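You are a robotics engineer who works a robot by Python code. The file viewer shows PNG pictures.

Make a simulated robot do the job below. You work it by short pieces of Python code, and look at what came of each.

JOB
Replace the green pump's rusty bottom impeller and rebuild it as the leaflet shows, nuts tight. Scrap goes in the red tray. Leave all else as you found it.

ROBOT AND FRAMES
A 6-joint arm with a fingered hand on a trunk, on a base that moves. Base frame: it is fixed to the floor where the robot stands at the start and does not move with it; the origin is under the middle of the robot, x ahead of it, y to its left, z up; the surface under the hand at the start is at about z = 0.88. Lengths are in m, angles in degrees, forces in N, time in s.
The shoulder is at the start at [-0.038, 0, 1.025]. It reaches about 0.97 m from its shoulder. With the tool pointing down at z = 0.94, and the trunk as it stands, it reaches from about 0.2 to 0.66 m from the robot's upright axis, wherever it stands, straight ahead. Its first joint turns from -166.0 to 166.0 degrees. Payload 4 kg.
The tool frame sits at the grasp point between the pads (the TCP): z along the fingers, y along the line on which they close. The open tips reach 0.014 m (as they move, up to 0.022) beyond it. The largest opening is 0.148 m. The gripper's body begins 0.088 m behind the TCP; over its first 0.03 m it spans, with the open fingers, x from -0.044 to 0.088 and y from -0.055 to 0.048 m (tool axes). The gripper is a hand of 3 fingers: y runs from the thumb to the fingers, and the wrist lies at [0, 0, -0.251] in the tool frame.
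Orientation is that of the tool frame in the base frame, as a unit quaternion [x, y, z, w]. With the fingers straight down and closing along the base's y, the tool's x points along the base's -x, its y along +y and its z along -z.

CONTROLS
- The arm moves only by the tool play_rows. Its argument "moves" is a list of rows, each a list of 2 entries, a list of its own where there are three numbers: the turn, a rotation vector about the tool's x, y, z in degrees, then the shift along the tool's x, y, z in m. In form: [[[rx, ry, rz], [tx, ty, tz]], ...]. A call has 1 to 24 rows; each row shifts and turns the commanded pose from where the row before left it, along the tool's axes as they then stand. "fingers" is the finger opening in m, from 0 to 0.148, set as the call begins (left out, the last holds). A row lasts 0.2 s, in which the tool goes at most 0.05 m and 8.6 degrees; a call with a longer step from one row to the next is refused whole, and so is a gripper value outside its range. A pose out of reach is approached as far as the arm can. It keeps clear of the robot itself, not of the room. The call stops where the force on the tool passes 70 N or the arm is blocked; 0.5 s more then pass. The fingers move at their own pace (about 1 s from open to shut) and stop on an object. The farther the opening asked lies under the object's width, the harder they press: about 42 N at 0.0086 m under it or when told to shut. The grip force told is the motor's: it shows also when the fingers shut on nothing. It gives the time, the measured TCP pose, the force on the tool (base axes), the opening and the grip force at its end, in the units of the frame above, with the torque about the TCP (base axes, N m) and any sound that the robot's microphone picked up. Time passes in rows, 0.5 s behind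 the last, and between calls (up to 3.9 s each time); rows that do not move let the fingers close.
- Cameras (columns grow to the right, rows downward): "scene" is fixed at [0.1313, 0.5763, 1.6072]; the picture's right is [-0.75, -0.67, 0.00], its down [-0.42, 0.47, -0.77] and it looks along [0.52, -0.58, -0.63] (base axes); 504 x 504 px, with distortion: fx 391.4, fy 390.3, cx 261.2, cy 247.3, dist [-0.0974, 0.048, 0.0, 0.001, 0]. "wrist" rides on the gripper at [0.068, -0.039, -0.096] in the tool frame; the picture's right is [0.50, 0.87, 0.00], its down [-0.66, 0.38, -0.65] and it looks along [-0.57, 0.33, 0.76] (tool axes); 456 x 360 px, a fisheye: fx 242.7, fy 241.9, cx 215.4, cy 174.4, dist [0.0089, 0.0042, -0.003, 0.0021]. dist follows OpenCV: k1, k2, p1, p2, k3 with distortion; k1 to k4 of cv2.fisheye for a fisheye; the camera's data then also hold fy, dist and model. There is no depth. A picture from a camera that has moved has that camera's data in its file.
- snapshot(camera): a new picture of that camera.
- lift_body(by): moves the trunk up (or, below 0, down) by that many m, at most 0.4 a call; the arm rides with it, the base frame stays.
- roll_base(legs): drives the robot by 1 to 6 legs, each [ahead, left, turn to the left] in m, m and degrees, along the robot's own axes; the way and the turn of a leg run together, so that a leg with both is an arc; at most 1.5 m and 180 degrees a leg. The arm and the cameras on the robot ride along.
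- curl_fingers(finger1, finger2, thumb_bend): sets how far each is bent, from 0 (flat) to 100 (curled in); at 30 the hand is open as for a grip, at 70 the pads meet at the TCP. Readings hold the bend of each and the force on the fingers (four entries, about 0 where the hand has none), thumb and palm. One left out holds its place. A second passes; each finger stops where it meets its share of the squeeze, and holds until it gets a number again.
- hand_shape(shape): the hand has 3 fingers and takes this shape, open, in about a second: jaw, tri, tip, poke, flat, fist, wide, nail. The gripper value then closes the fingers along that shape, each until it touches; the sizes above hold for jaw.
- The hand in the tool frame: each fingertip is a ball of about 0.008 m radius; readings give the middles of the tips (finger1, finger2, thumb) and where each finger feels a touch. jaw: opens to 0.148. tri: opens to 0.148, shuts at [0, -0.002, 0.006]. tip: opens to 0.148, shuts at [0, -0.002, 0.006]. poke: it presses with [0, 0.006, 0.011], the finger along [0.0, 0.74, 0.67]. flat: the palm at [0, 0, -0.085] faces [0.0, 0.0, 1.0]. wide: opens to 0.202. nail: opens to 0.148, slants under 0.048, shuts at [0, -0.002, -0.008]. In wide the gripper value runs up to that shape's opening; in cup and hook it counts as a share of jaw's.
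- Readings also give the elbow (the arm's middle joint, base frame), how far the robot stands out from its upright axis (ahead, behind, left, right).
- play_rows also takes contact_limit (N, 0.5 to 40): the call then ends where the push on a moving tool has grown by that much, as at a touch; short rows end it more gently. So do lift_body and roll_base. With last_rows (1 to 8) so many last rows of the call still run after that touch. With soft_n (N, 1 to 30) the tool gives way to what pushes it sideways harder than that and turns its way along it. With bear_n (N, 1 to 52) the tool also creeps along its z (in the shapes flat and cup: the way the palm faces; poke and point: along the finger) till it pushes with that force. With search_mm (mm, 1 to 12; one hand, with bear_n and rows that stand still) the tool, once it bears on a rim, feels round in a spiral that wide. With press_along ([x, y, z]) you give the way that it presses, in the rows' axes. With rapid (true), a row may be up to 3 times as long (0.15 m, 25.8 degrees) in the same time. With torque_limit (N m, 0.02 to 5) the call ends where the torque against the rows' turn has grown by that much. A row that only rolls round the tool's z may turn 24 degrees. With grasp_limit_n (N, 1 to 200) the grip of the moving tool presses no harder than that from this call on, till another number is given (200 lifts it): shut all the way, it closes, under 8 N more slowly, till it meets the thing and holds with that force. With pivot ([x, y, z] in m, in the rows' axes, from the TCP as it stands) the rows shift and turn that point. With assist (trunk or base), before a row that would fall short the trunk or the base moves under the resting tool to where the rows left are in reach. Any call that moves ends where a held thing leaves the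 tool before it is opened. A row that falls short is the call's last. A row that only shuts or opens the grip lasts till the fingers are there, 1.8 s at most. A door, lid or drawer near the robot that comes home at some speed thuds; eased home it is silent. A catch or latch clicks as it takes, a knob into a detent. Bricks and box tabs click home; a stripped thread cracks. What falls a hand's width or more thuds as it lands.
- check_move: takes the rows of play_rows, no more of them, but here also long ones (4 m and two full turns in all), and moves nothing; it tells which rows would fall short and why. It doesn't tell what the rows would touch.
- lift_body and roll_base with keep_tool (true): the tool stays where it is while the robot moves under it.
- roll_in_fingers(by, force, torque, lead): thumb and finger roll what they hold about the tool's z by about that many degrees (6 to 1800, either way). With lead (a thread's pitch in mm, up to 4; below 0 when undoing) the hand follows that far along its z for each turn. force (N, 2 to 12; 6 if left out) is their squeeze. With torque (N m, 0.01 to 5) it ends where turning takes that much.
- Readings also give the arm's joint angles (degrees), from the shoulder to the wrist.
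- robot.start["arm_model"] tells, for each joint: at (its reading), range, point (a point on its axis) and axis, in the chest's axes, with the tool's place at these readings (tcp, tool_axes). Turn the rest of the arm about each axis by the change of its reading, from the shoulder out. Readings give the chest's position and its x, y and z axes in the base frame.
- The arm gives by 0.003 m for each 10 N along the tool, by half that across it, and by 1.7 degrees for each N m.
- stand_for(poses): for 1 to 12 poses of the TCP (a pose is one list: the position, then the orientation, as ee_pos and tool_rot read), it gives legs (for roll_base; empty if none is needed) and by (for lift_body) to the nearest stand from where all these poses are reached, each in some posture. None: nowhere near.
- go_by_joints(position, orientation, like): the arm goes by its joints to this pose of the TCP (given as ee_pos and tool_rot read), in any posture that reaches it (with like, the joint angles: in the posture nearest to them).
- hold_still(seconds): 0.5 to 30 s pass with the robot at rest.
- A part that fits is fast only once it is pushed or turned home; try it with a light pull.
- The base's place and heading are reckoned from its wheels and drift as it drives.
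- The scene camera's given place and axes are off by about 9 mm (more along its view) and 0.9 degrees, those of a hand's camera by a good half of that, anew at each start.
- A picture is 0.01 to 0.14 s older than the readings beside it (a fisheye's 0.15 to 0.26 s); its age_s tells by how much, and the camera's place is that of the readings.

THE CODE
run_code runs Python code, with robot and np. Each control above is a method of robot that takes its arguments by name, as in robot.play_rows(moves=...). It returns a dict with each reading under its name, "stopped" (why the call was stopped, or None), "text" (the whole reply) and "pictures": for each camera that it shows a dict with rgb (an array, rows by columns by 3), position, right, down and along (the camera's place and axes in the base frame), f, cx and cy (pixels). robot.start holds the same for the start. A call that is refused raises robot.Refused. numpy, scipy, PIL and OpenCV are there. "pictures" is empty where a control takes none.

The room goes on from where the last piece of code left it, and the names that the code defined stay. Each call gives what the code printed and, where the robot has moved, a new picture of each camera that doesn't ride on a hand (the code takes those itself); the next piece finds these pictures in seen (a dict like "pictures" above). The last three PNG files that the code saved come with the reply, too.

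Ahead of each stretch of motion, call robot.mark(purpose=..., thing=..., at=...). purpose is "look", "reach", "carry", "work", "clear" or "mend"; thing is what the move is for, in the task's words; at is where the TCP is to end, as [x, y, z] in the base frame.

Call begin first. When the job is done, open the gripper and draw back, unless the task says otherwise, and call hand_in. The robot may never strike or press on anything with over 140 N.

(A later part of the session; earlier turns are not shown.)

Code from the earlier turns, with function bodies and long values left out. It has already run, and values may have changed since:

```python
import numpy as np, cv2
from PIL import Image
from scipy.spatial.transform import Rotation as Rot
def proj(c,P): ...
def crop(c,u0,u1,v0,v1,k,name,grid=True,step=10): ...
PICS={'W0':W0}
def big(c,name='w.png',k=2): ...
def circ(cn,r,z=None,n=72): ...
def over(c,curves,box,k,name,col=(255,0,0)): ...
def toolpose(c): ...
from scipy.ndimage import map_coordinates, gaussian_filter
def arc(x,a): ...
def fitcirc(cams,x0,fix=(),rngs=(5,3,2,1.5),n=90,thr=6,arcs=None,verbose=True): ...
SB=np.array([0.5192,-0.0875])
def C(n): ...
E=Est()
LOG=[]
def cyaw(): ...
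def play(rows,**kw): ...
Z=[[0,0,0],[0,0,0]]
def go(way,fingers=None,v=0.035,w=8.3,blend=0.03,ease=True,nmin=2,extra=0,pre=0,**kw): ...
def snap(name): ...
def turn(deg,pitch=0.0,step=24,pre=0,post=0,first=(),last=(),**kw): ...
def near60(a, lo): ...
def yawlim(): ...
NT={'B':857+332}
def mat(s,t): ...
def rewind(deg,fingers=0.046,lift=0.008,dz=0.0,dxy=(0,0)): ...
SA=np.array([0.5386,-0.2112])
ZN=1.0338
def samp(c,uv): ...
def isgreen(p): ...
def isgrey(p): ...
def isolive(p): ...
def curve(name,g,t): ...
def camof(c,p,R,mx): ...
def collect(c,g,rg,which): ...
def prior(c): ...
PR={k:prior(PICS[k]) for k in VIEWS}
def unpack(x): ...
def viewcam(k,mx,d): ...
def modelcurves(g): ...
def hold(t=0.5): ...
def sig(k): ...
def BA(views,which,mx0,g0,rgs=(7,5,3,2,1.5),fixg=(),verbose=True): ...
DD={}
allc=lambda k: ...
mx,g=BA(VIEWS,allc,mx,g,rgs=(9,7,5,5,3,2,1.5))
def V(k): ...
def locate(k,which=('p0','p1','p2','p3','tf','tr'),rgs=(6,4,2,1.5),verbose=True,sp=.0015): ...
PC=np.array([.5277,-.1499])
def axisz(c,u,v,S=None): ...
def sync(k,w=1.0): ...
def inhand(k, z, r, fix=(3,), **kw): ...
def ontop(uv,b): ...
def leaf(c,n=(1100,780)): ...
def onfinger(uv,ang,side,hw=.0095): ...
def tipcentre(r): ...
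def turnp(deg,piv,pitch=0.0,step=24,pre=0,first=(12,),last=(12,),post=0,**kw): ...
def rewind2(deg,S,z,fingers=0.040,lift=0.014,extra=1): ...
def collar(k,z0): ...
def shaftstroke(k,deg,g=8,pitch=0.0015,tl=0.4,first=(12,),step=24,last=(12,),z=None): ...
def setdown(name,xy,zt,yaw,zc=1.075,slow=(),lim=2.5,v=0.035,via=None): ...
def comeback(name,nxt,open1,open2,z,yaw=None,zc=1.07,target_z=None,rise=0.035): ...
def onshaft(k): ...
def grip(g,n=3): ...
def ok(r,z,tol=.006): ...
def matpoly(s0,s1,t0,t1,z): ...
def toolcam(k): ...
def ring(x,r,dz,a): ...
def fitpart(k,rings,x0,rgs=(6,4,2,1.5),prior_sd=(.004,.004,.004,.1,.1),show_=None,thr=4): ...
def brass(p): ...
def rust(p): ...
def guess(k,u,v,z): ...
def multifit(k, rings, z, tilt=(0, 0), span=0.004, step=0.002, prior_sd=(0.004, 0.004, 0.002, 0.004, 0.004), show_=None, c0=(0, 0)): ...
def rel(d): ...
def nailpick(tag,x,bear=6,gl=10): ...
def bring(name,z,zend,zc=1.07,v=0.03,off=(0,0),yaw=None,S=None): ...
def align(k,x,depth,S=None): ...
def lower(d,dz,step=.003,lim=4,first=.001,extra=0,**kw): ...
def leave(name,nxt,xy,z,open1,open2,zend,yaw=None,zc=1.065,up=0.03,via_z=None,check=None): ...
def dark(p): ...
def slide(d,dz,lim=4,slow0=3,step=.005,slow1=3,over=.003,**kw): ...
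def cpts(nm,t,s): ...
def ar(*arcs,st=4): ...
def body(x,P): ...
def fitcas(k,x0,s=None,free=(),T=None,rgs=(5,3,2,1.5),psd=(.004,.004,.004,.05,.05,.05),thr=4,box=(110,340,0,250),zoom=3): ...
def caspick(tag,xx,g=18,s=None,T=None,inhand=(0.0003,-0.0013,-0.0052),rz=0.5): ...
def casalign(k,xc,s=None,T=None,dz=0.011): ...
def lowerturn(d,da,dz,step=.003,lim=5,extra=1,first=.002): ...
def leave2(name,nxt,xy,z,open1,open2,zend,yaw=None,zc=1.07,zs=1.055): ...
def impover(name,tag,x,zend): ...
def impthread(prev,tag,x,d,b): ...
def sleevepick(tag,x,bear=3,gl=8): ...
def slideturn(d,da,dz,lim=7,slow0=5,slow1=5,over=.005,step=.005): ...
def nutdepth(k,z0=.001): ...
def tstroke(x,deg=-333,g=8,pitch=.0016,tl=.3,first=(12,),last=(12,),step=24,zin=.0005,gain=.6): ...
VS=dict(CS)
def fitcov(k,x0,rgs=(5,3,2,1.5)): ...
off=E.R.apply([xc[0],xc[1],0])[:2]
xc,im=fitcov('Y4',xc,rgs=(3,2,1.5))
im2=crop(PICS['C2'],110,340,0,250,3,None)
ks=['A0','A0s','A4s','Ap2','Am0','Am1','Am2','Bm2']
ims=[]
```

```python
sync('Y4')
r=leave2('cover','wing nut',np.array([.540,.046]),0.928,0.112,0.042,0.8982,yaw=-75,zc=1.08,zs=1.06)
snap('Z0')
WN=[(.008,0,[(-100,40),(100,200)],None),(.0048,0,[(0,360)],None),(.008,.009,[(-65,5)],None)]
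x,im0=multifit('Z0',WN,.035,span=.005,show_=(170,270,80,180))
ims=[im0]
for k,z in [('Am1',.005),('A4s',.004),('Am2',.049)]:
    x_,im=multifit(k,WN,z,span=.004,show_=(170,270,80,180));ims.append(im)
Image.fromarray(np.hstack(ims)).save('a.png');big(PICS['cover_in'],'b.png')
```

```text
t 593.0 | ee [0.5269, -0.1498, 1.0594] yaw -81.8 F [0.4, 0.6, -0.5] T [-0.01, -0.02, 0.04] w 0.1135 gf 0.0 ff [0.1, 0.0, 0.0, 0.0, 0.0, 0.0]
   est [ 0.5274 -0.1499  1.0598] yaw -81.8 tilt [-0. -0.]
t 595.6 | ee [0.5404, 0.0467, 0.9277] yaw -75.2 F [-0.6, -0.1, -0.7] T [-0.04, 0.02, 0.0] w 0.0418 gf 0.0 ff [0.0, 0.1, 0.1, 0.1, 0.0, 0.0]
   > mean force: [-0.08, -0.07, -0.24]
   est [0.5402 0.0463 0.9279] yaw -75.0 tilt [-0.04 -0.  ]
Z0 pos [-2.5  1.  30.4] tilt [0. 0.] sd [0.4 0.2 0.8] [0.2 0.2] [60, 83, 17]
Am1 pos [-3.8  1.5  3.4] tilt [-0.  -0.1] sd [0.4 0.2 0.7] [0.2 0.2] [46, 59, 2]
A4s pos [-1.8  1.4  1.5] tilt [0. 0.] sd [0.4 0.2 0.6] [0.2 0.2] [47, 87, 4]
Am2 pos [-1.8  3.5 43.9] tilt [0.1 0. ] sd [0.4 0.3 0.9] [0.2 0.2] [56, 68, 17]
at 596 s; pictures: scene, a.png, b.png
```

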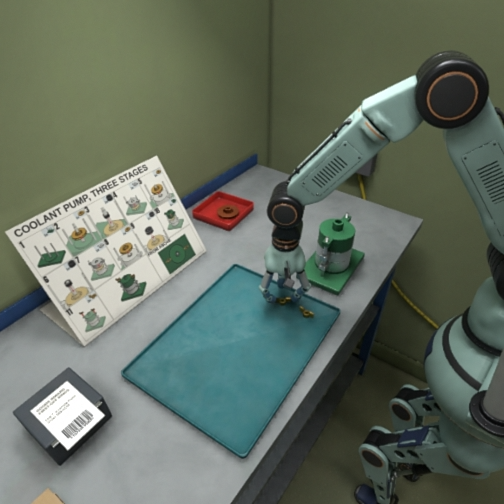

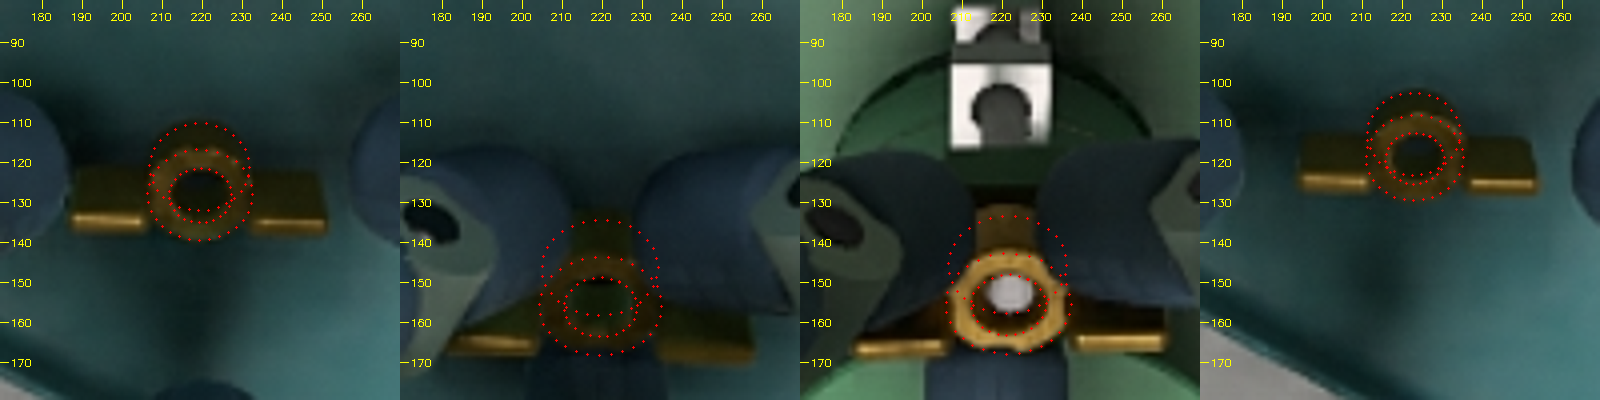

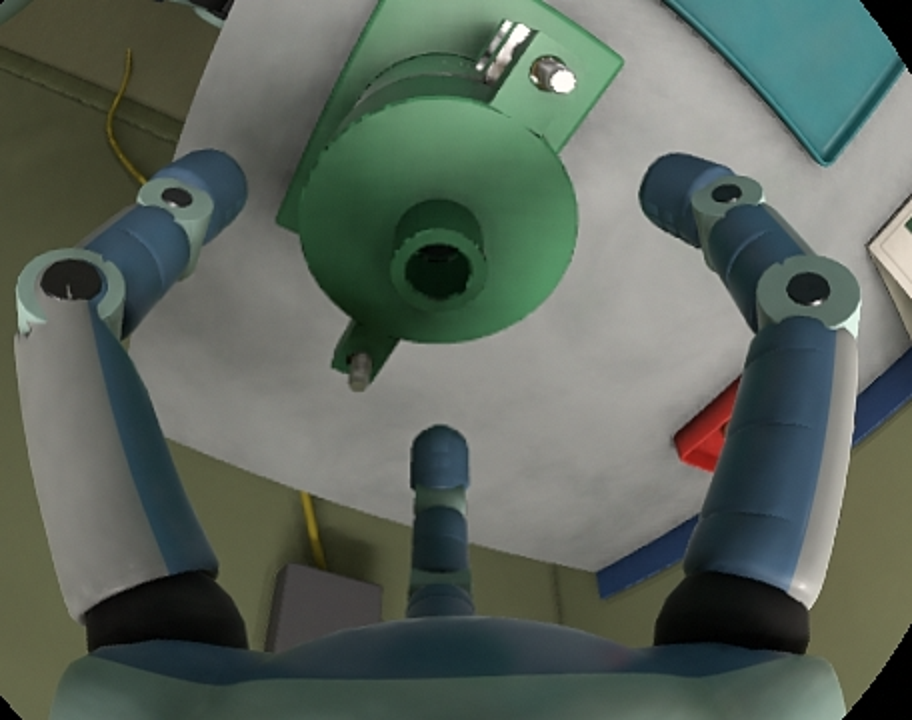

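```python
WN=[(.008,0,[(-100,40),(100,200)],None),(.0048,0,[(0,360)],None),(.008,.0115,[(-60,0)],None)]
def wfit(k,z,sdz=.0007,c0=(0,0),tilt=.004):
    return multifit(k,WN,z,span=.005,show_=(170,270,95,195),prior_sd=(.004,.004,sdz,tilt,tilt),c0=c0)
def wingpick(tag,x):
    zm=E.p[2]-.8835
    p=rel([x[0]*.8,x[1]*.8,zm-.0152-.005]);q=rel([x[0]*.8,x[1]*.8,zm-.0152+.005])
    go([(p,None)],v=0.014)
    r=go([(q,None)],v=0.003,ease=False,contact_limit=2)
    snap(tag+'a');x,im0=wfit(tag+'a',.004)
    rows=[[[0,0,0],[float(x[0]+.001),float(x[1]-.0005),0]]]+[Z]*8 if .0015<np.hypot(x[0]+.001,x[1]-.0005)<.005 else [Z]*8
    r=play(rows,fingers=0.008,grasp_limit_n=8,bear_n=2);print(r['fingertips'],tipcentre(r))
    r=play([[[0,0,0],[0,0,-0.003]]]*2+[Z]*2)
    snap(tag+'b');x,im1=wfit(tag+'b',.004)
    Image.fromarray(np.hstack([im0,im1,crop(PICS['Am0'],170,270,95,195,4,None)])).save('a.png');return x
x,_=wfit('Z0',.0325,c0=(-.003,.001))
x=wingpick('Z1',x)
```

```text
Z0 pos [-4.3  2.2 34.1] tilt [-0.  -0.1] sd [0.3 0.2 0.5] [0.2 0.2] [60, 83, 15]
t 596.7 | ee [0.543, 0.044, 0.9035] yaw -75.2 F [-0.7, -0.1, -0.4] T [-0.01, 0.0, -0.04] w 0.0418 gf 0.0 ff [0.0, 0.0, 0.0, 0.1, 0.0, 0.0]
   est [0.543  0.0436 0.9036] yaw -75.1 tilt [-0.02 -0.02]
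t 597.9 | ee [0.5439, 0.0436, 0.8993] yaw -75.2 F [-0.3, -0.3, 1.1] T [0.02, 0.0, -0.02] w 0.0423 gf 0.0 ff [0.6, 0.1, 0.1, 0.1, 0.1, 0.1]
   > touch: [[0.0251, 0.0136, 0.0153], -, -]
   > stopped in row 4: the force on the tool changed by as much as was asked; the commanded pose now lies on the row's line, as far along as the tool got
   est [0.5432 0.0435 0.8993] yaw -75.1 tilt [-0.02 -0.03]
Z1a pos [0.1 1.  5.8] tilt [-0.1 -0.2] sd [0.3 0.2 0.5] [0.2 0.2] [51, 64, 15]
t 601.2 | ee [0.5423, 0.0437, 0.8996] yaw -75.2 F [-0.2, 0.3, 0.5] T [0.01, -0.02, 0.0] w 0.0169 gf 7.6 ff [5.9, 8.2, 0.0, 0.0, 5.0, 0.1]
   > mean force: [0.01, 0.09, 2.5]
   > touch: [[0.0067, 0.0055, 0.005], [-0.0094, 0.006, 0.0069], [-0.0023, -0.0092, 0.0053]]
   est [0.5432 0.0434 0.8996] yaw -75.1 tilt [-0.09 -0.06]
[[0.0123, 0.0069, 0.0054], [-0.0128, 0.0084, 0.0044], [0.0003, -0.0136, 0.0042]] (array([-0.0007,  0.0007]), np.float64(0.014358730269326625))
t 602.1 | ee [0.5428, 0.0434, 0.9042] yaw -75.2 F [0.1, 0.1, -0.7] T [-0.05, 0.01, -0.01] w 0.0168 gf 7.8 ff [6.4, 8.1, 0.0, 0.0, 4.8, 0.0]
   > mean force: [-0.38, 0.27, -0.39]
   > touch: [[0.0061, 0.0074, 0.0052], [-0.0091, 0.0054, 0.0047], [-0.0017, -0.0077, 0.0044]]
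   est [0.5431 0.0434 0.9049] yaw -75.2 tilt [-0.09 -0.07]
Z1b pos [-2.6  2.   4.6] tilt [0. 0.] sd [0.3 0.2 0.5] [0.2 0.2] [29, 68, 15]
at 602 s; pictures: scene, a.png
```

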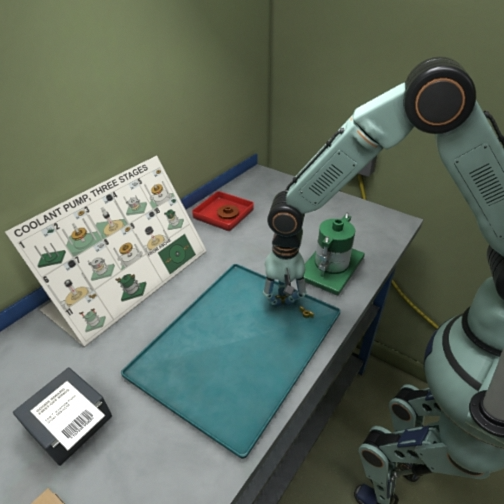

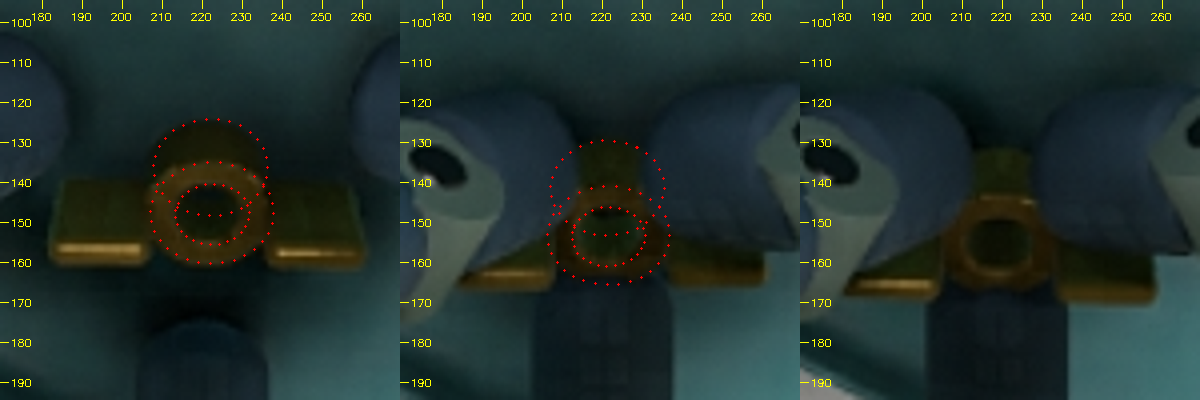

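```python
A_=np.array([.5372,-.2112]);B_=np.array([.5186,-.0890])
def wingover(tag,S,x,yaw):
    Rn=Rot.from_rotvec([0,0,yaw-cyaw()],degrees=True)*E.R
    off=Rn.apply([x[0]*.8,x[1]*.8,0])[:2]
    r=bring('wing nut',1.064,1.039,zc=1.085,v=0.03,off=off,yaw=yaw,S=S)
    snap(tag);return wingsee(tag,S,x)
def wingsee(tag,S,x0):
    x,im=wfit(tag,x0[2],c0=x0[:2]);c=toolcam(tag);p,R=toolpose(PICS[tag])
    s0=R.inv().apply(np.r_[S,1.032]-p)
    st=fitcirc([c],[*s0,.003],fix=(2,3),rngs=(4,3,2,1.5),verbose=False)
    print('   stud by pose',(s0*1000).round(1),'by picture',(st*1000).round(1))
    o=over(c,[circ(x,.008,n=30),circ(x,.0048,n=20),circ(st,.003,n=16),s0[None]],(170,270,85,185),6,None)
    Image.fromarray(o).save('a.png');return x,st
xw=x.copy()
x,st=wingover('Z2',A_,xw,68);print(LOG[-1],yawlim())
big(PICS['Z2'],'b.png')
```

```text
t 606.6 | ee [0.5359, -0.2128, 1.0627] yaw 68.0 F [1.0, 0.3, 0.2] T [0.04, 0.02, -0.01] w 0.0173 gf 7.5 ff [6.6, 8.4, 0.0, 0.0, 4.5, 0.0]
   > mean force: [-0.41, 0.15, -0.51]
   > touch: [[0.0072, 0.0072, 0.0052], [-0.0079, 0.0064, 0.0047], [-0.0031, -0.0089, 0.0048]]
   est [ 0.5371 -0.2133  1.0634] yaw 68.0 tilt [-0.01  0.06]
Z2 pos [-2.4  2.3  4.4] tilt [0. 0.] sd [0.2 0.2 0.4] [0.2 0.2] [32, 88, 15]
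   stud by pose [-4.1 -1.9 30.5] by picture [-3.  -2.  30.5  3. ]
(606.6, array([-0.002 ,  0.0009, -0.0013])) (np.float64(-271.11567524232663), np.float64(72.88432475767341))
at 607 s; pictures: scene, a.png, b.png
```

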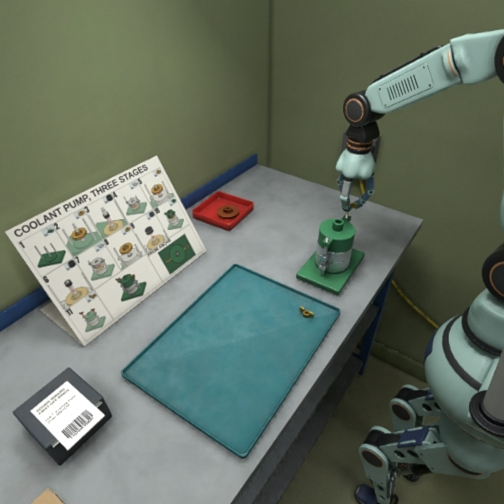

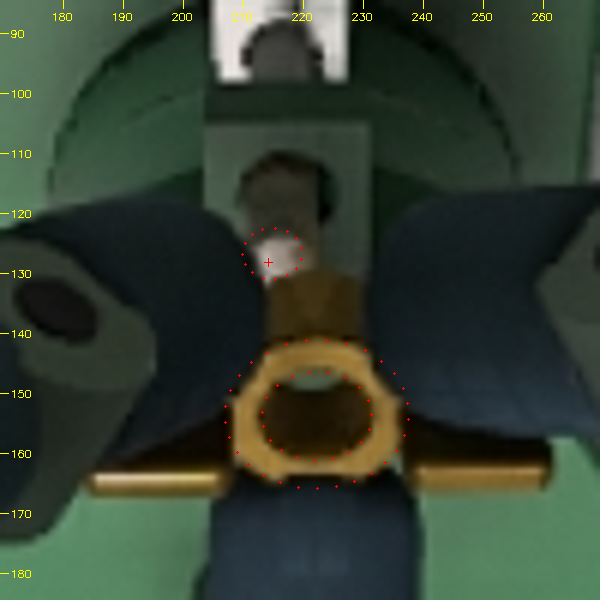

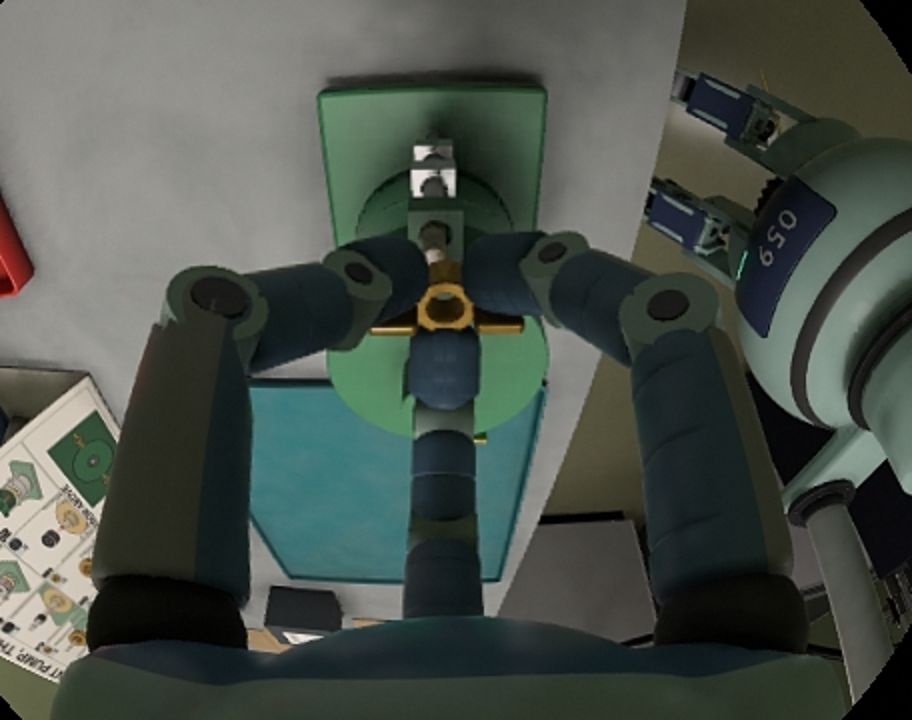

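```python
for k in ['A4s','A3s','A2s','Ap2']:
    p,R=toolpose(PICS[k]);c=toolcam(k);s0=R.inv().apply(np.r_[A_,1.032]-p)
    st=fitcirc([c],[-.002,.001,s0[2],.003],fix=(2,3),rngs=(4,3,2,1.5),verbose=False)
    x_,_=multifit(k,WN[:2],.002,span=.004,prior_sd=(.004,.004,.003,.004,.004))
    print(k,'stud by pose',(s0*1000).round(1),'by picture',(st*1000).round(1),'nut px',proj(c,x_[None,:3]).round(1))
print('now nut px',proj(toolcam('Z2'),x[None,:3]).round(1))
print(guess('Z2',215.5,128,.0305))
```

```text
A4s pos [-2.   1.5  1.8] tilt [0. 0.] sd [0.4 0.2 0.6] [0.2 0.2] [49, 87]
A4s stud by pose [-1.8  2.8  3.5] by picture [-1.3  1.6  3.5  3. ] nut px [[221.5 155.8]]
A3s pos [-0.4 -0.6 -0.4] tilt [-0.  0.] sd [0.4 0.2 0.7] [0.2 0.2] [46, 55]
A3s stud by pose [-0.7 -0.2  1.6] by picture [-0.7 -0.3  1.6  3. ] nut px [[219.5 154.4]]
A2s pos [-6.3  6.  11.8] tilt [0. 0.] sd [0.6 0.4 1. ] [0.2 0.2] [21, 69]
A2s stud by pose [-0.   2.6  4.3] by picture [-2.2  0.9  4.3  3. ] nut px [[224.1 153.8]]
Ap2 pos [-2.   1.7  1.8] tilt [0.  0.1] sd [0.4 0.2 0.6] [0.2 0.2] [42, 89]
Ap2 stud by pose [-0.9  2.7  5.1] by picture [-2.1  2.1  5.1  3. ] nut px [[221.7 156. ]]
now nut px [[222.2 153.9]]
[-0.0035 -0.0012  0.0305]
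at 607 s; pictures: none, as the robot has not moved
```

```python
r=play([[[0,0,0],[-.0015,-.0012,.004]],[[0,0,0],[-.0008,-.0008,.004]],[[0,0,0],[0,0,.002]],Z])
snap('Z3');x,st=wingsee('Z3',A_,np.array([-.0012,.0018,.003]))
locate('Z3',sp=.0008)
```

```text
t 607.7 | ee [0.5393, -0.2109, 1.053] yaw 67.8 F [-0.9, -0.2, -1.7] T [0.03, -0.02, 0.01] w 0.0169 gf 8.4 ff [6.0, 8.2, 0.0, 0.0, 4.4, 0.0]
   > touch: [[0.0072, 0.007, 0.0048], [-0.0078, 0.0053, 0.0052], [-0.0027, -0.0087, 0.0049]]
   est [ 0.5393 -0.2118  1.0533] yaw 67.9 tilt [0.01 0.16]
Z3 pos [-1.6  1.4  3.4] tilt [-0.1 -0.1] sd [0.2 0.2 0.4] [0.2 0.2] [32, 90, 15]
   stud by pose [-1.6  3.5 20.4] by picture [-0.7  3.3 20.4  3. ]
Z3 TCP by picture [ 0.5391 -0.2124  1.0538] sd [0.0004 0.0008 0.0004] d [-0.3 -0.   1.1] [0.   0.03 0.01] p0:15 p2:14 tf:14
at 608 s; pictures: scene, a.png
```

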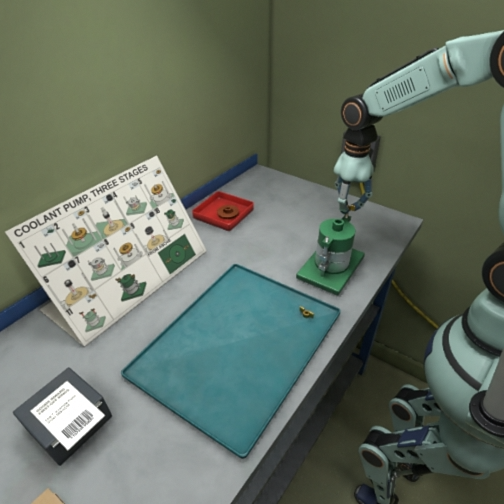

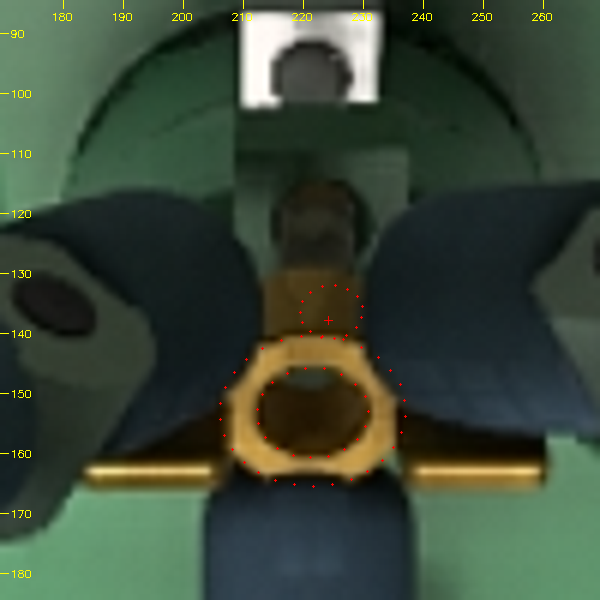

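```python
a=guess('Z2',217.2,104.7,1.0627-1.018);b_=guess('Z3',223,109.5,1.053-1.018);print(a,b_,b_-a, 'stud now',np.array([-.0035,-.0012])+(b_-a)[:2])
a=guess('Z2',216.5,98.0,1.0627-.974);b_=guess('Z3',221.3,102,1.053-.974);print(b_-a)
for k in ['Z2','Z3']:
    c=toolcam(k);p,R=toolpose(PICS[k]);s0=R.inv().apply(np.r_[A_,1.018]-p)
    print(k,fitcirc([c],[*s0,.0054],fix=(2,3),rngs=(4,3,2,1.5),verbose=False,arcs=[[(-120,60)]],thr=3))
```

```text
[ 0.005  -0.0049  0.0447] [ 0.0077 -0.0025  0.035 ] [ 0.0027  0.0024 -0.0097] stud now [-0.0008  0.0012]
[ 0.0024  0.003  -0.0097]
Z2 [-0.0027 -0.0004  0.0445  0.0054]
Z3 [-0.0029  0.0032  0.0344  0.0054]
at 608 s; pictures: none, as the robot has not moved
```

```python
r=play([[[0,0,0],[.0003,0,.0025]]]+[[[0,0,0],[0,0,.0025]]]*7,contact_limit=2.5)
snap('Z4');x,st=wingsee('Z4',A_,np.array([-.0012,.0018,.003]))
```

```text
t 609.3 | ee [0.5376, -0.2112, 1.0444] yaw 67.8 F [-0.7, 0.1, 0.0] T [0.01, 0.01, 0.0] w 0.0168 gf 8.3 ff [6.4, 8.8, 0.1, 0.0, 4.7, 0.0]
   > touch: [[0.0077, 0.0068, 0.0051], [-0.008, 0.0058, 0.0049], [-0.0034, -0.0091, 0.0046]]
   > stopped in row 5: the force on the tool changed by as much as was asked; the commanded pose now lies on the row's line, as far along as the tool got
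   est [ 0.5389 -0.2121  1.0444] yaw 67.9 tilt [0.01 0.19]
Z4 pos [-1.1  1.3  2.4] tilt [-0.1 -0.1] sd [0.2 0.2 0.4] [0.2 0.2] [35, 90, 14]
   stud by pose [-2.   2.7 12.1] by picture [-1.7  2.3 12.1  3. ]
at 609 s; pictures: scene, a.png
```

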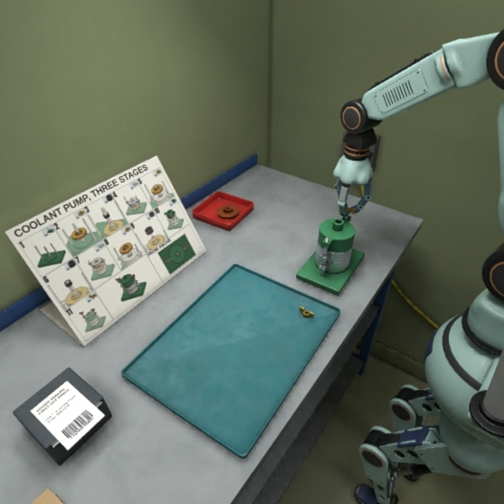

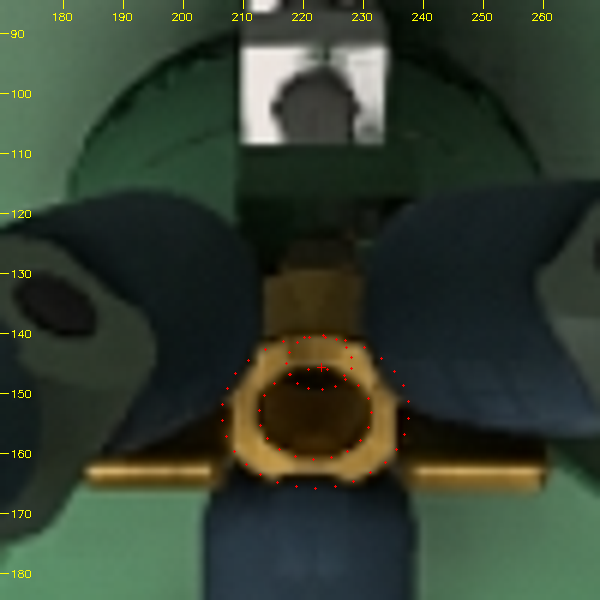

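```python
def earpos(k):
    """tool-frame xy of the stud from the casing ear's outline below it"""
    locate(k,sp=.0008);t=PR[k][0]+DD[k][:3];R=Rot.from_rotvec(DD[k][3:])*PR[k][1]
    return t,R
for k in ['A4s','Ap2','Z2','Z3','Z4']:
    t,R=earpos(k);c=V(k)
    ce=fitcirc([c],[*PC,.9105,.045],fix=(2,3),rngs=(3,2,1.5),verbose=False,arcs=[[(215,260),(300,345)]],thr=3)
    s=R.inv().apply(np.r_[A_+ce[:2]-PC,1.032]-t)
    print('    ring off',((ce[:2]-PC)*1000).round(1),'stud in tool',(s*1000).round(1))
ims=[over(V(k),[circ([*PC,.9105],.045,n=120),circ([*A_,.9745],.004,n=16),circ([*A_,1.032],.003,n=16)],(170,270,75,175),5,None) for k in ['A4s','Z4']]
Image.fromarray(np.hstack(ims)).save('a.png')
```

```text
A4s TCP by picture [ 0.5379 -0.2127  1.0357] sd [0.0004 0.0008 0.0004] d [-0.9 -0.1  0.4] [-0.    0.06 -0.08] p0:14 p2:12
    ring off [ 1.6 -1. ] stud in tool [-0.8 -0.7  3.7]
Ap2 TCP by picture [ 0.5386 -0.212   1.0379] sd [0.0003 0.0008 0.0003] d [-0.2 -0.   0.2] [0.01 0.02 0.05] p0:15 p2:12 tf:14
    ring off [ 2.4 -1.7] stud in tool [ 0.5 -1.3  5.9]
Z2 TCP by picture [ 0.5356 -0.2135  1.0626] sd [0.0004 0.0008 0.0004] d [ 0.  -0.  -0.2] [ 0.04 -0.    0.04] p0:16 p2:14 tf:14
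    ring off [ 2.7 -1.4] stud in tool [-2.6 -3.8 30.6]
Z3 TCP by picture [ 0.5391 -0.2124  1.0538] sd [0.0004 0.0008 0.0004] d [-0.3 -0.   1.1] [0.   0.03 0.01] p0:15 p2:14 tf:14
    ring off [ 2.3 -1.9] stud in tool [ 0.5 -0.7 21.8]
Z4 TCP by picture [ 0.5393 -0.2125  1.0447] sd [0.0003 0.0008 0.0003] d [0.8 0.1 0.4] [ 0.   -0.08 -0.05] p0:15 p2:13 tf:14
    ring off [ 2.1 -2.2] stud in tool [ 0.8 -0.4 12.7]
at 609 s; pictures: a.png
```

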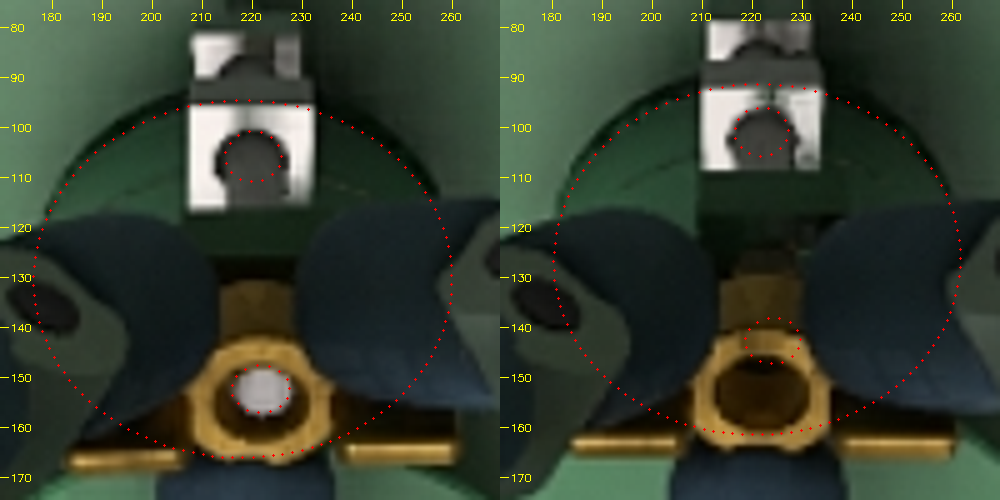

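```python
r=play([[[0,0,0],[.0007,.0008,0]]]+[[[0,0,0],[0,0,.002]]]*6,contact_limit=3)
snap('Z5');x,st=wingsee('Z5',A_,np.array([-.0012,.0018,.003]))
```

```text
t 611.3 | ee [0.5391, -0.2126, 1.0362] yaw 67.8 F [-0.2, 1.5, 0.7] T [0.0, 0.02, -0.01] w 0.0174 gf 7.7 ff [6.5, 9.0, 0.0, 0.0, 4.4, 0.1]
   > touch: [[0.0069, 0.0084, 0.0052], [-0.0084, 0.0066, 0.0049], [-0.0025, -0.0075, 0.0042]]
   > stopped in row 7: the force on the tool changed by as much as was asked; the commanded pose now lies on the row's line, as far along as the tool got
   est [ 0.5381 -0.2127  1.036 ] yaw 67.9 tilt [0.04 0.2 ]
Z5 pos [-1.1  1.7  1.6] tilt [ 0. -0.] sd [0.2 0.1 0.4] [0.2 0.2] [34, 81, 15]
   stud by pose [-1.   4.1  5.1] by picture [-2.1  2.3  5.1  3. ]
at 611 s; pictures: scene, a.png
```

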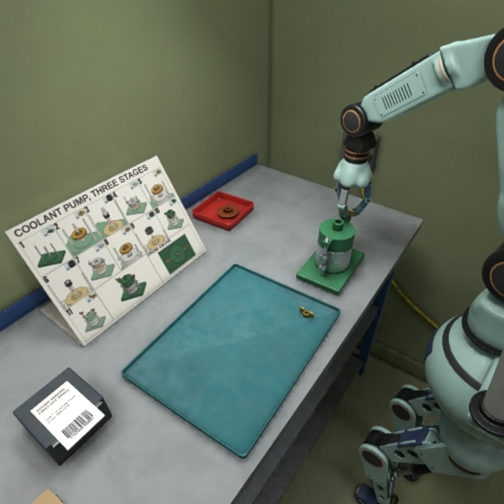

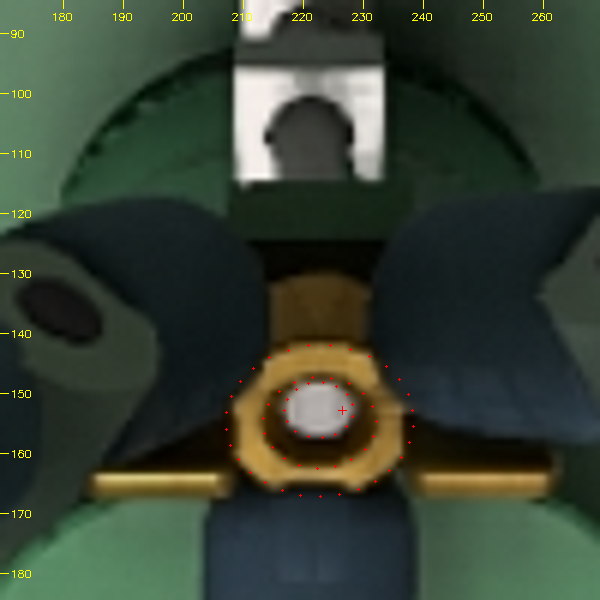

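```python
robot.mark(purpose='work',thing='wing nut',at=[*A_,1.0345])
def wingtool(k,x,a0=60,span=45):
    """wing direction in the tool frame (deg)"""
    c=toolcam(k);im=c['rgb'].astype(float);m=gaussian_filter(np.clip((im[...,0]-im[...,2])/(im.sum(2)+30)*3,0,1)*(im[...,0]>im[...,1]),.5);best=[]
    for a in np.arange(a0-span,a0+span,.5):
        d=np.array([np.cos(np.radians(a)),np.sin(np.radians(a))])
        P=np.array([[*(x[:2]+d*r),x[2]+zz] for r in np.r_[np.linspace(-.019,-.011,9),np.linspace(.011,.019,9)] for zz in np.linspace(-.0065,.004,8)])
        uv=proj(c,P);best.append((map_coordinates(m,[uv[:,1],uv[:,0]],order=1).mean(),a))
    b=np.array(best);w=np.clip(b[:,0]-(b[:,0].max()*.9),0,None);return (w*b[:,1]).sum()/w.sum()
def wstate(k,z0=.002,c0=(0,0),a0=60):
    x,_=multifit(k,WN,z0,span=.004,prior_sd=(.004,.004,.002,.004,.004),c0=c0);c=toolcam(k);best=None
    for dz in (.003,.001,-.001,-.003):
        t=fitcirc([c],[x[0],x[1],x[2]+dz,.003],fix=(0,1,3),rngs=(1.5,1.2,1),verbose=False,thr=4)
        a=np.linspace(0,6.28,40);uv=proj(c,arc(t,a));uv0=proj(c,t[None,:3])
        gi=c['rgb'].astype(float)[...,2];i_=uv0+(uv-uv0)*.75;o_=uv0+(uv-uv0)*1.25
        s=(map_coordinates(gi,[i_[:,1],i_[:,0]],order=1)-map_coordinates(gi,[o_[:,1],o_[:,0]],order=1)).mean()
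        if best is None or s>best[0]: best=(s,t)
    t=best[1];wt=wingtool(k,x,a0);p,R=toolpose(PICS[k]);M=R.as_matrix();y=np.degrees(np.arctan2(-M[1,0],-M[0,0]))
    print('   ',k,'stud proud mm',round((x[2]-t[2])*1000,2),'wing in tool',round(wt,1),'wing base',round((y-wt)%180,1))
    return x,wt,over(c,[circ(x,.008,n=30),circ(t,.003,n=14)],(170,270,100,190),4,None)
ims=[wstate('Z5')[2]]
r=turnp(-333,(-.0012,.0015),pitch=.0016,first=(8,16),last=(12,),post=1,torque_limit=.2)
snap('Z6');x,wt,im=wstate('Z6');ims.append(im)
ims.append(wstate('A0',z0=.021,a0=0)[2])
Image.fromarray(np.hstack(ims)).save('a.png')
```

```text
Z5 pos [-0.9  1.6  1.1] tilt [0. 0.] sd [0.3 0.2 0.4] [0.2 0.2] [34, 80, 15]
    Z5 stud proud mm -2.01 wing in tool 76.7 wing base 171.2
t 615.2 | ee [0.5405, -0.2112, 1.0357] yaw -265.1 F [-2.1, 2.3, 0.0] T [0.04, 0.02, 0.05] w 0.0165 gf 8.1 ff [7.1, 8.6, 0.0, 0.0, 1.8, 0.0]
   > touch: [[0.0074, 0.0083, 0.0049], [-0.008, 0.0073, 0.0055], [0.0002, -0.006, 0.005]]
   est [ 0.5393 -0.2121  1.0352] yaw -265.1 tilt [0.08 0.15]
Z6 pos [-0.9  2.5  1.9] tilt [-0.  -0.1] sd [0.3 0.2 0.5] [0.2 0.2] [37, 80, 15]
    Z6 stud proud mm -0.86 wing in tool 46.8 wing base 48.2
A0 pos [-0.6  0.4 23.3] tilt [-0.1 -0.1] sd [0.3 0.2 0.6] [0.2 0.2] [50, 85, 15]
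    A0 stud proud mm 2.98 wing in tool -2.8 wing base 103.4
at 615 s; pictures: scene, a.png
```

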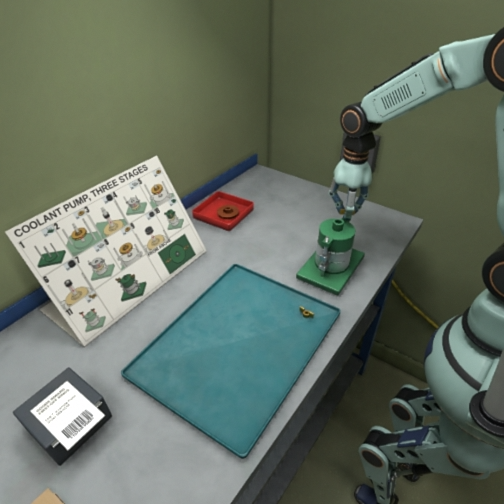

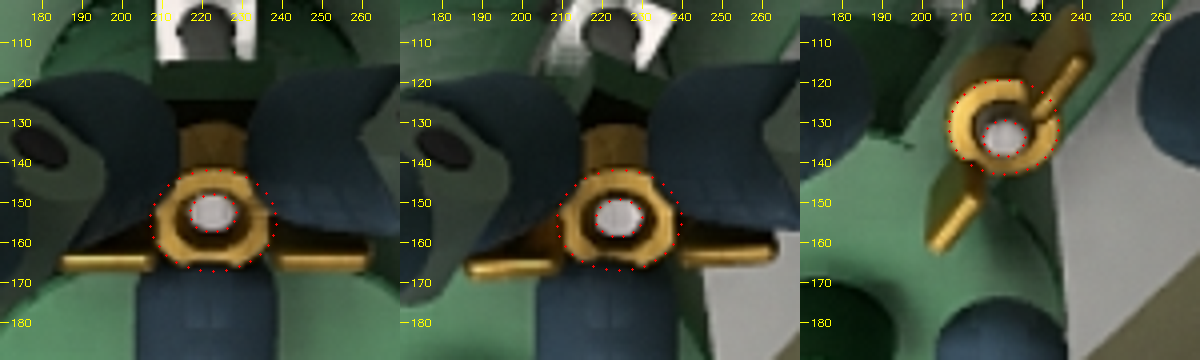

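```python
def wingtool(k,x,a0=60,span=40):
    """wing direction in the tool frame (deg), from the bright top edges"""
    c=toolcam(k);im=c['rgb'].astype(float);m=gaussian_filter(np.clip(im[...,0]-im[...,2],0,None)*(im[...,0]>im[...,1]),.6);best=[]
    for a in np.arange(a0-span,a0+span,.5):
        d=np.array([np.cos(np.radians(a)),np.sin(np.radians(a))]);s=[]
        for zz in np.linspace(-.009,-.005,9):
            P=np.array([[*(x[:2]+d*r),x[2]+zz] for r in np.r_[np.linspace(-.018,-.010,9),np.linspace(.010,.018,9)]])
            uv=proj(c,P);v=map_coordinates(m,[uv[:,1],uv[:,0]],order=1);s.append(np.sqrt(v[:9].mean()*v[9:].mean()))
        best.append((max(s),a))
    b=np.array(best);w=np.clip(b[:,0]-(b[:,0].max()*.92),0,None);return (w*b[:,1]).sum()/w.sum()
_ws=wstate
def wstate2(k,**kw):
    x,wt,im=_ws(k,**kw);c=toolcam(k);d=np.array([np.cos(np.radians(wt)),np.sin(np.radians(wt))])
    for r_ in(-.02,.02):
        q=(proj(c,np.array([[*(x[:2]+d*r_),x[2]-.007]]))[0]-[170,100]+.5)*4;cv2.drawMarker(im,(int(q[0]),int(q[1])),(0,255,255),0,9,1)
    return x,wt,im
ims=[wstate2('Z5')[2]];x,wt,im=wstate2('Z6');ims.append(im)
SAr=np.array([.5381,-.2110])
def regrip(tag,S,wa,z,top=None):
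    lo,hi=yawlim();top=hi-3 if top is None else top;psi=near60(wa,top-60)
    rewind(psi-cyaw(),dz=z-E.p[2],dxy=S-E.p[:2]);snap(tag)
    a0=(cyaw()-wa)%180;x,wt,im=wstate2(tag,z0=.003,a0=a0);print('   expected wing in tool',round(a0,1))
    return x,wt,im
def tighten(tag,x,wt,deg=None,g=9,tl=.2,step=24,pitch=.00125,first=(12,),last=(12,)):
    lo,hi=yawlim();deg=lo+4-cyaw() if deg is None else deg
    pitch=min(pitch,max(0,(E.p[2]-ZN)/abs(deg)*360))
    r=turn(deg,pitch=pitch,pre=2,first=first,last=last,step=step,fingers=0.010,grasp_limit_n=g,torque_limit=tl)
    snap(tag);x,wt,im=wstate2(tag,z0=x[2],a0=wt-4);print('   ',r['fingertips']);return r,x,wt,im
wa=cyaw()-wt
x,wt,im=regrip('Z7',SAr,wa,1.0348);ims.append(im)
Image.fromarray(np.hstack(ims)).save('a.png')
if abs((wt+30)%60-30)<10 and np.hypot(*x[:2])<.004:
    r,x,wt,im=tighten('Z8',x,wt);ims.append(im)
Image.fromarray(np.hstack(ims)).save('a.png')
```

```text
Z5 pos [-0.9  1.6  1.1] tilt [0. 0.] sd [0.3 0.2 0.4] [0.2 0.2] [34, 80, 15]
    Z5 stud proud mm -2.01 wing in tool 59.8 wing base 8.1
Z6 pos [-0.9  2.5  1.9] tilt [-0.  -0.1] sd [0.3 0.2 0.5] [0.2 0.2] [37, 80, 15]
    Z6 stud proud mm -0.86 wing in tool 55.8 wing base 39.1
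t 619.9 | ee [0.5386, -0.2112, 1.0339] yaw 39.0 F [0.8, 1.0, 0.0] T [0.01, -0.01, 0.0] w 0.0468 gf 0.1 ff [0.0, 0.0, 0.0, 0.0, 0.0, 0.0]
   est [ 0.5382 -0.211   1.0346] yaw 39.1 tilt [0.09 0.17]
Z7 pos [-2.2 -2.8 -0.3] tilt [-0.  0.] sd [0.4 0.2 0.7] [0.2 0.2] [30, 48, 5]
    Z7 stud proud mm -4.06 wing in tool 160.9 wing base 58.2
   expected wing in tool 180.0
at 620 s; pictures: scene, a.png
```

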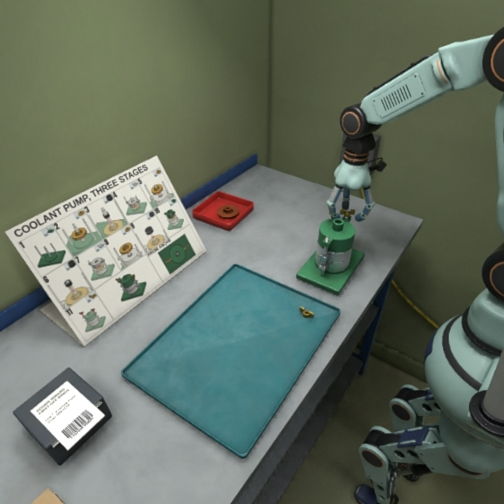

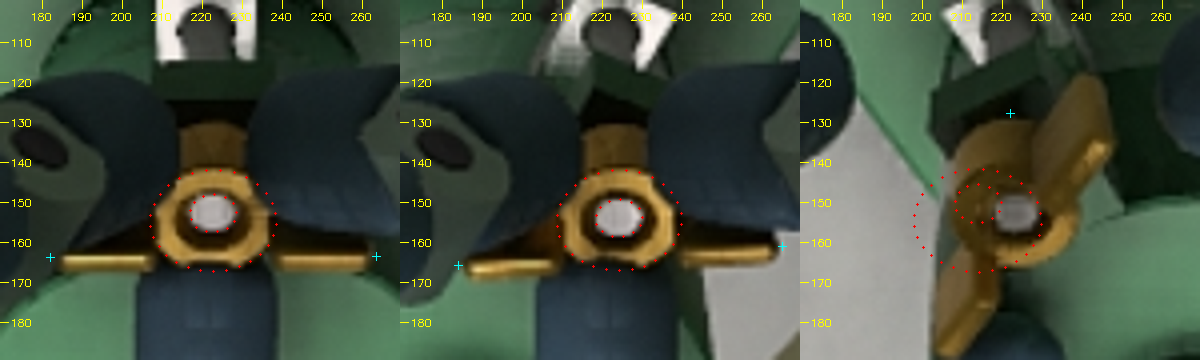

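```python
from scipy import ndimage as ndi
def studpx(k,c0=(221,153),rad=10):
    im=PICS[k]['rgb'].astype(float);v,u=np.mgrid[:im.shape[0],:im.shape[1]]
    b=gaussian_filter(im[...,2]*(np.abs(im[...,0]-im[...,2])<.28*im[...,0]+6),2.5)*(np.hypot(u-c0[0],v-c0[1])<rad)
    v0,u0=np.unravel_index(b.argmax(),b.shape);w=im[...,2]*(np.hypot(u-u0,v-v0)<7);w=(w>.6*np.percentile(w[w>0],90))
    return (u*w).sum()/w.sum(),(v*w).sum()/w.sum()
def wstate2(k,z0=.002,a0=60,c0=None):
    c=toolcam(k);p,R=toolpose(PICS[k]);u,v=studpx(k);zs=p[2]-1.0325;s=guess(k,u,v,zs)
    best=None
    for dz in np.arange(-.003,.0041,.001):
        x=np.r_[s[:2],zs+dz];t=fitcirc([c],[*x,.0048],fix=(0,1,3),rngs=(1.5,1),verbose=False,thr=3)
        a=np.linspace(0,6.28,40);uv=proj(c,arc(t,a));uv0=proj(c,t[None,:3]);gi=(c['rgb'].astype(float)[...,0]-c['rgb'][...,2])
        i_=uv0+(uv-uv0)*.82;o_=uv0+(uv-uv0)*1.22
        sc=(map_coordinates(gi,[o_[:,1],o_[:,0]],order=1)-map_coordinates(gi,[i_[:,1],i_[:,0]],order=1)).mean()
        if best is None or sc>best[0]: best=(sc,t)
    x=best[1][:3];wt=wingtool(k,x,a0,span=30);M=R.as_matrix();y=np.degrees(np.arctan2(-M[1,0],-M[0,0]))
    print('   ',k,'nut',(x*1000).round(1),'stud proud mm',round((x[2]-zs)*1000,2),'wing in tool',round(wt,1),'wing base',round((y-wt)%180,1))
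    im=over(c,[circ(x,.008,n=30),circ(x,.0048,n=20),s[None]],(170,270,100,190),4,None);d=np.array([np.cos(np.radians(wt)),np.sin(np.radians(wt))])
    for r_ in(-.019,.019):
        q=(proj(c,np.array([[*(x[:2]+d*r_),x[2]-.007]]))[0]-[170,100]+.5)*4;cv2.drawMarker(im,(int(q[0]),int(q[1])),(0,255,255),0,9,1)
    return x,wt,im
ims=[wstate2('Z5')[2],wstate2('A0s',a0=0)[2]];x,wt,im=wstate2('Z7',a0=180);ims.append(im)
Image.fromarray(np.hstack(ims)).save('a.png')
if abs((wt+30)%60-30)<10 and np.hypot(*x[:2])<.004:
    r,x,wt,im=tighten('Z8',x,wt);ims.append(im)
Image.fromarray(np.hstack(ims)).save('a.png')
```

```text
Z5 nut [-1.7  2.1  2.2] stud proud mm -2.31 wing in tool 59.8 wing base 8.1
    A0s nut [ 1.  -0.6  4.4] stud proud mm 1.74 wing in tool 5.1 wing base 64.0
    Z7 nut [0.1 1.5 0.9] stud proud mm -1.05 wing in tool 179.7 wing base 39.4
t 624.3 | ee [0.5377, -0.2113, 1.0319] yaw -266.9 F [-3.8, 0.9, 0.2] T [0.0, -0.01, 0.05] w 0.02 gf 9.6 ff [5.2, 9.1, 0.0, 0.0, 6.0, 0.0]
   > touch: [[0.0076, 0.005, 0.004], [-0.0102, 0.0043, 0.0029], [-0.0009, -0.009, 0.0038]]
   est [ 0.5382 -0.2111  1.0334] yaw -266.9 tilt [0.11 0.18]
    Z8 nut [-2.   0.3  1.9] stud proud mm 0.35 wing in tool 178.4 wing base 94.7
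    [[0.0109, 0.0084, 0.0044], [-0.0116, 0.0075, 0.0035], [0.0, -0.0143, 0.004]]
at 624 s; pictures: scene, a.png
```

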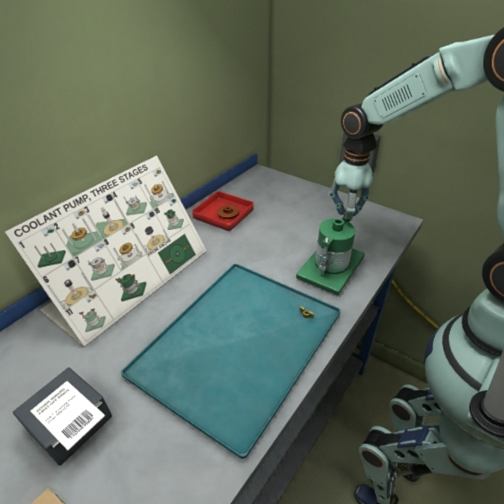

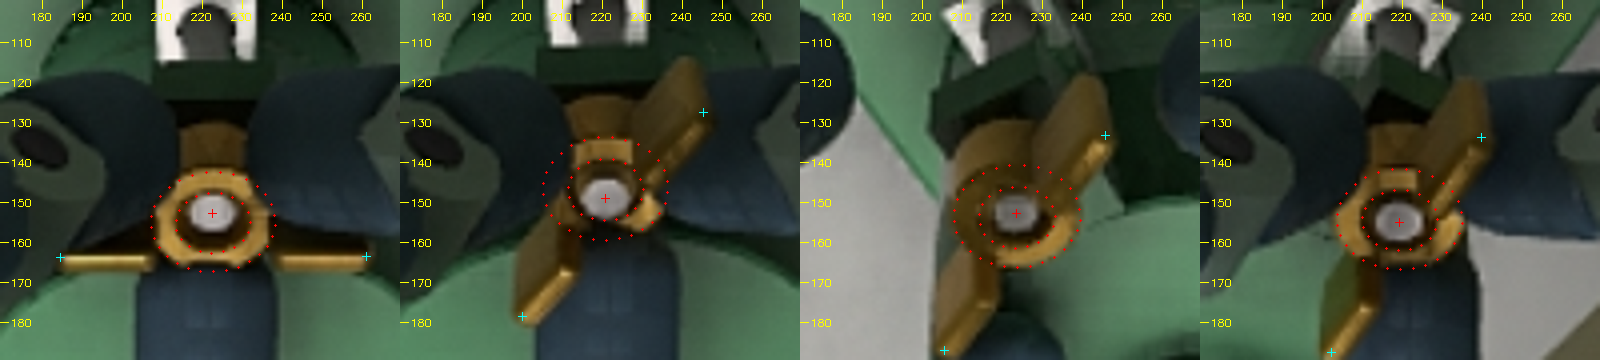

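```python
TOT={'A':634.}
def cycle(tag,S,key,wt,z=None,**kw):
    wa=cyaw()-wt;ims=[]
    x,wt,im=regrip(tag+'r',S,wa,max(ZN,E.p[2]) if z is None else z,top=kw.pop('top',None));ims.append(im)
    if not(abs((wt+30)%60-30)<10 and np.hypot(*x[:2])<.004): print('check!');return None,x,wt,ims
    w0=cyaw()-wt
    r,x,wt,im=tighten(tag+'s',x,wt,**kw);ims.append(im);TOT[key]+=w0-(cyaw()-wt);print('   total',TOT[key])
    return r,x,wt,ims
r,x,wt,ims=cycle('Z9',SAr,'A',wt,z=1.0342)
if r is not None and not r['stopped']:
    r,x,wt,im2=cycle('Z10',SAr,'A',wt,z=1.0342);ims+=im2
Image.fromarray(np.hstack(ims)).save('a.png')
```

```text
t 628.7 | ee [0.5391, -0.2128, 1.0356] yaw 34.8 F [0.0, -0.1, 0.0] T [0.01, 0.02, 0.03] w 0.0464 gf 0.1 ff [0.0, 0.1, 0.0, 0.1, 0.0, 0.0]
   est [ 0.5383 -0.2113  1.0344] yaw 34.7 tilt [0.16 0.19]
    Z9r nut [0.9 1.  2.2] stud proud mm -0.11 wing in tool 117.3 wing base 97.3
   expected wing in tool 120.0
t 633.2 | ee [0.5375, -0.2098, 1.0331] yaw -267.1 F [-0.8, 2.3, 0.0] T [-0.01, -0.04, 0.04] w 0.0173 gf 9.2 ff [8.0, 8.1, 0.1, 0.1, 6.7, 0.0]
   > touch: [[0.0076, 0.0052, 0.0048], [-0.0076, 0.0036, 0.0055], [0.0025, -0.0102, 0.0041]]
   est [ 0.5382 -0.2112  1.0337] yaw -266.9 tilt [0.15 0.18]
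    Z9s nut [0.7 0.4 1.9] stud proud mm 1.35 wing in tool 121.8 wing base 151.1
    [[0.0121, 0.0066, 0.0052], [-0.012, 0.0045, 0.0051], [-0.0006, -0.0138, 0.0035]]
   total 940.1304794158839
t 637.6 | ee [0.539, -0.2103, 1.0342] yaw 31.6 F [-0.3, 0.0, -0.7] T [0.0, -0.03, 0.04] w 0.0468 gf 0.0 ff [0.0, 0.1, 0.0, 0.0, 0.1, 0.0]
   est [ 0.5382 -0.2109  1.0342] yaw 31.3 tilt [0.1  0.18]
    Z10r nut [-6.6 -2.5 -3.9] stud proud mm -3.69 wing in tool 30.3 wing base 1.3
   expected wing in tool 60.1
check!
at 638 s; pictures: scene, a.png
```

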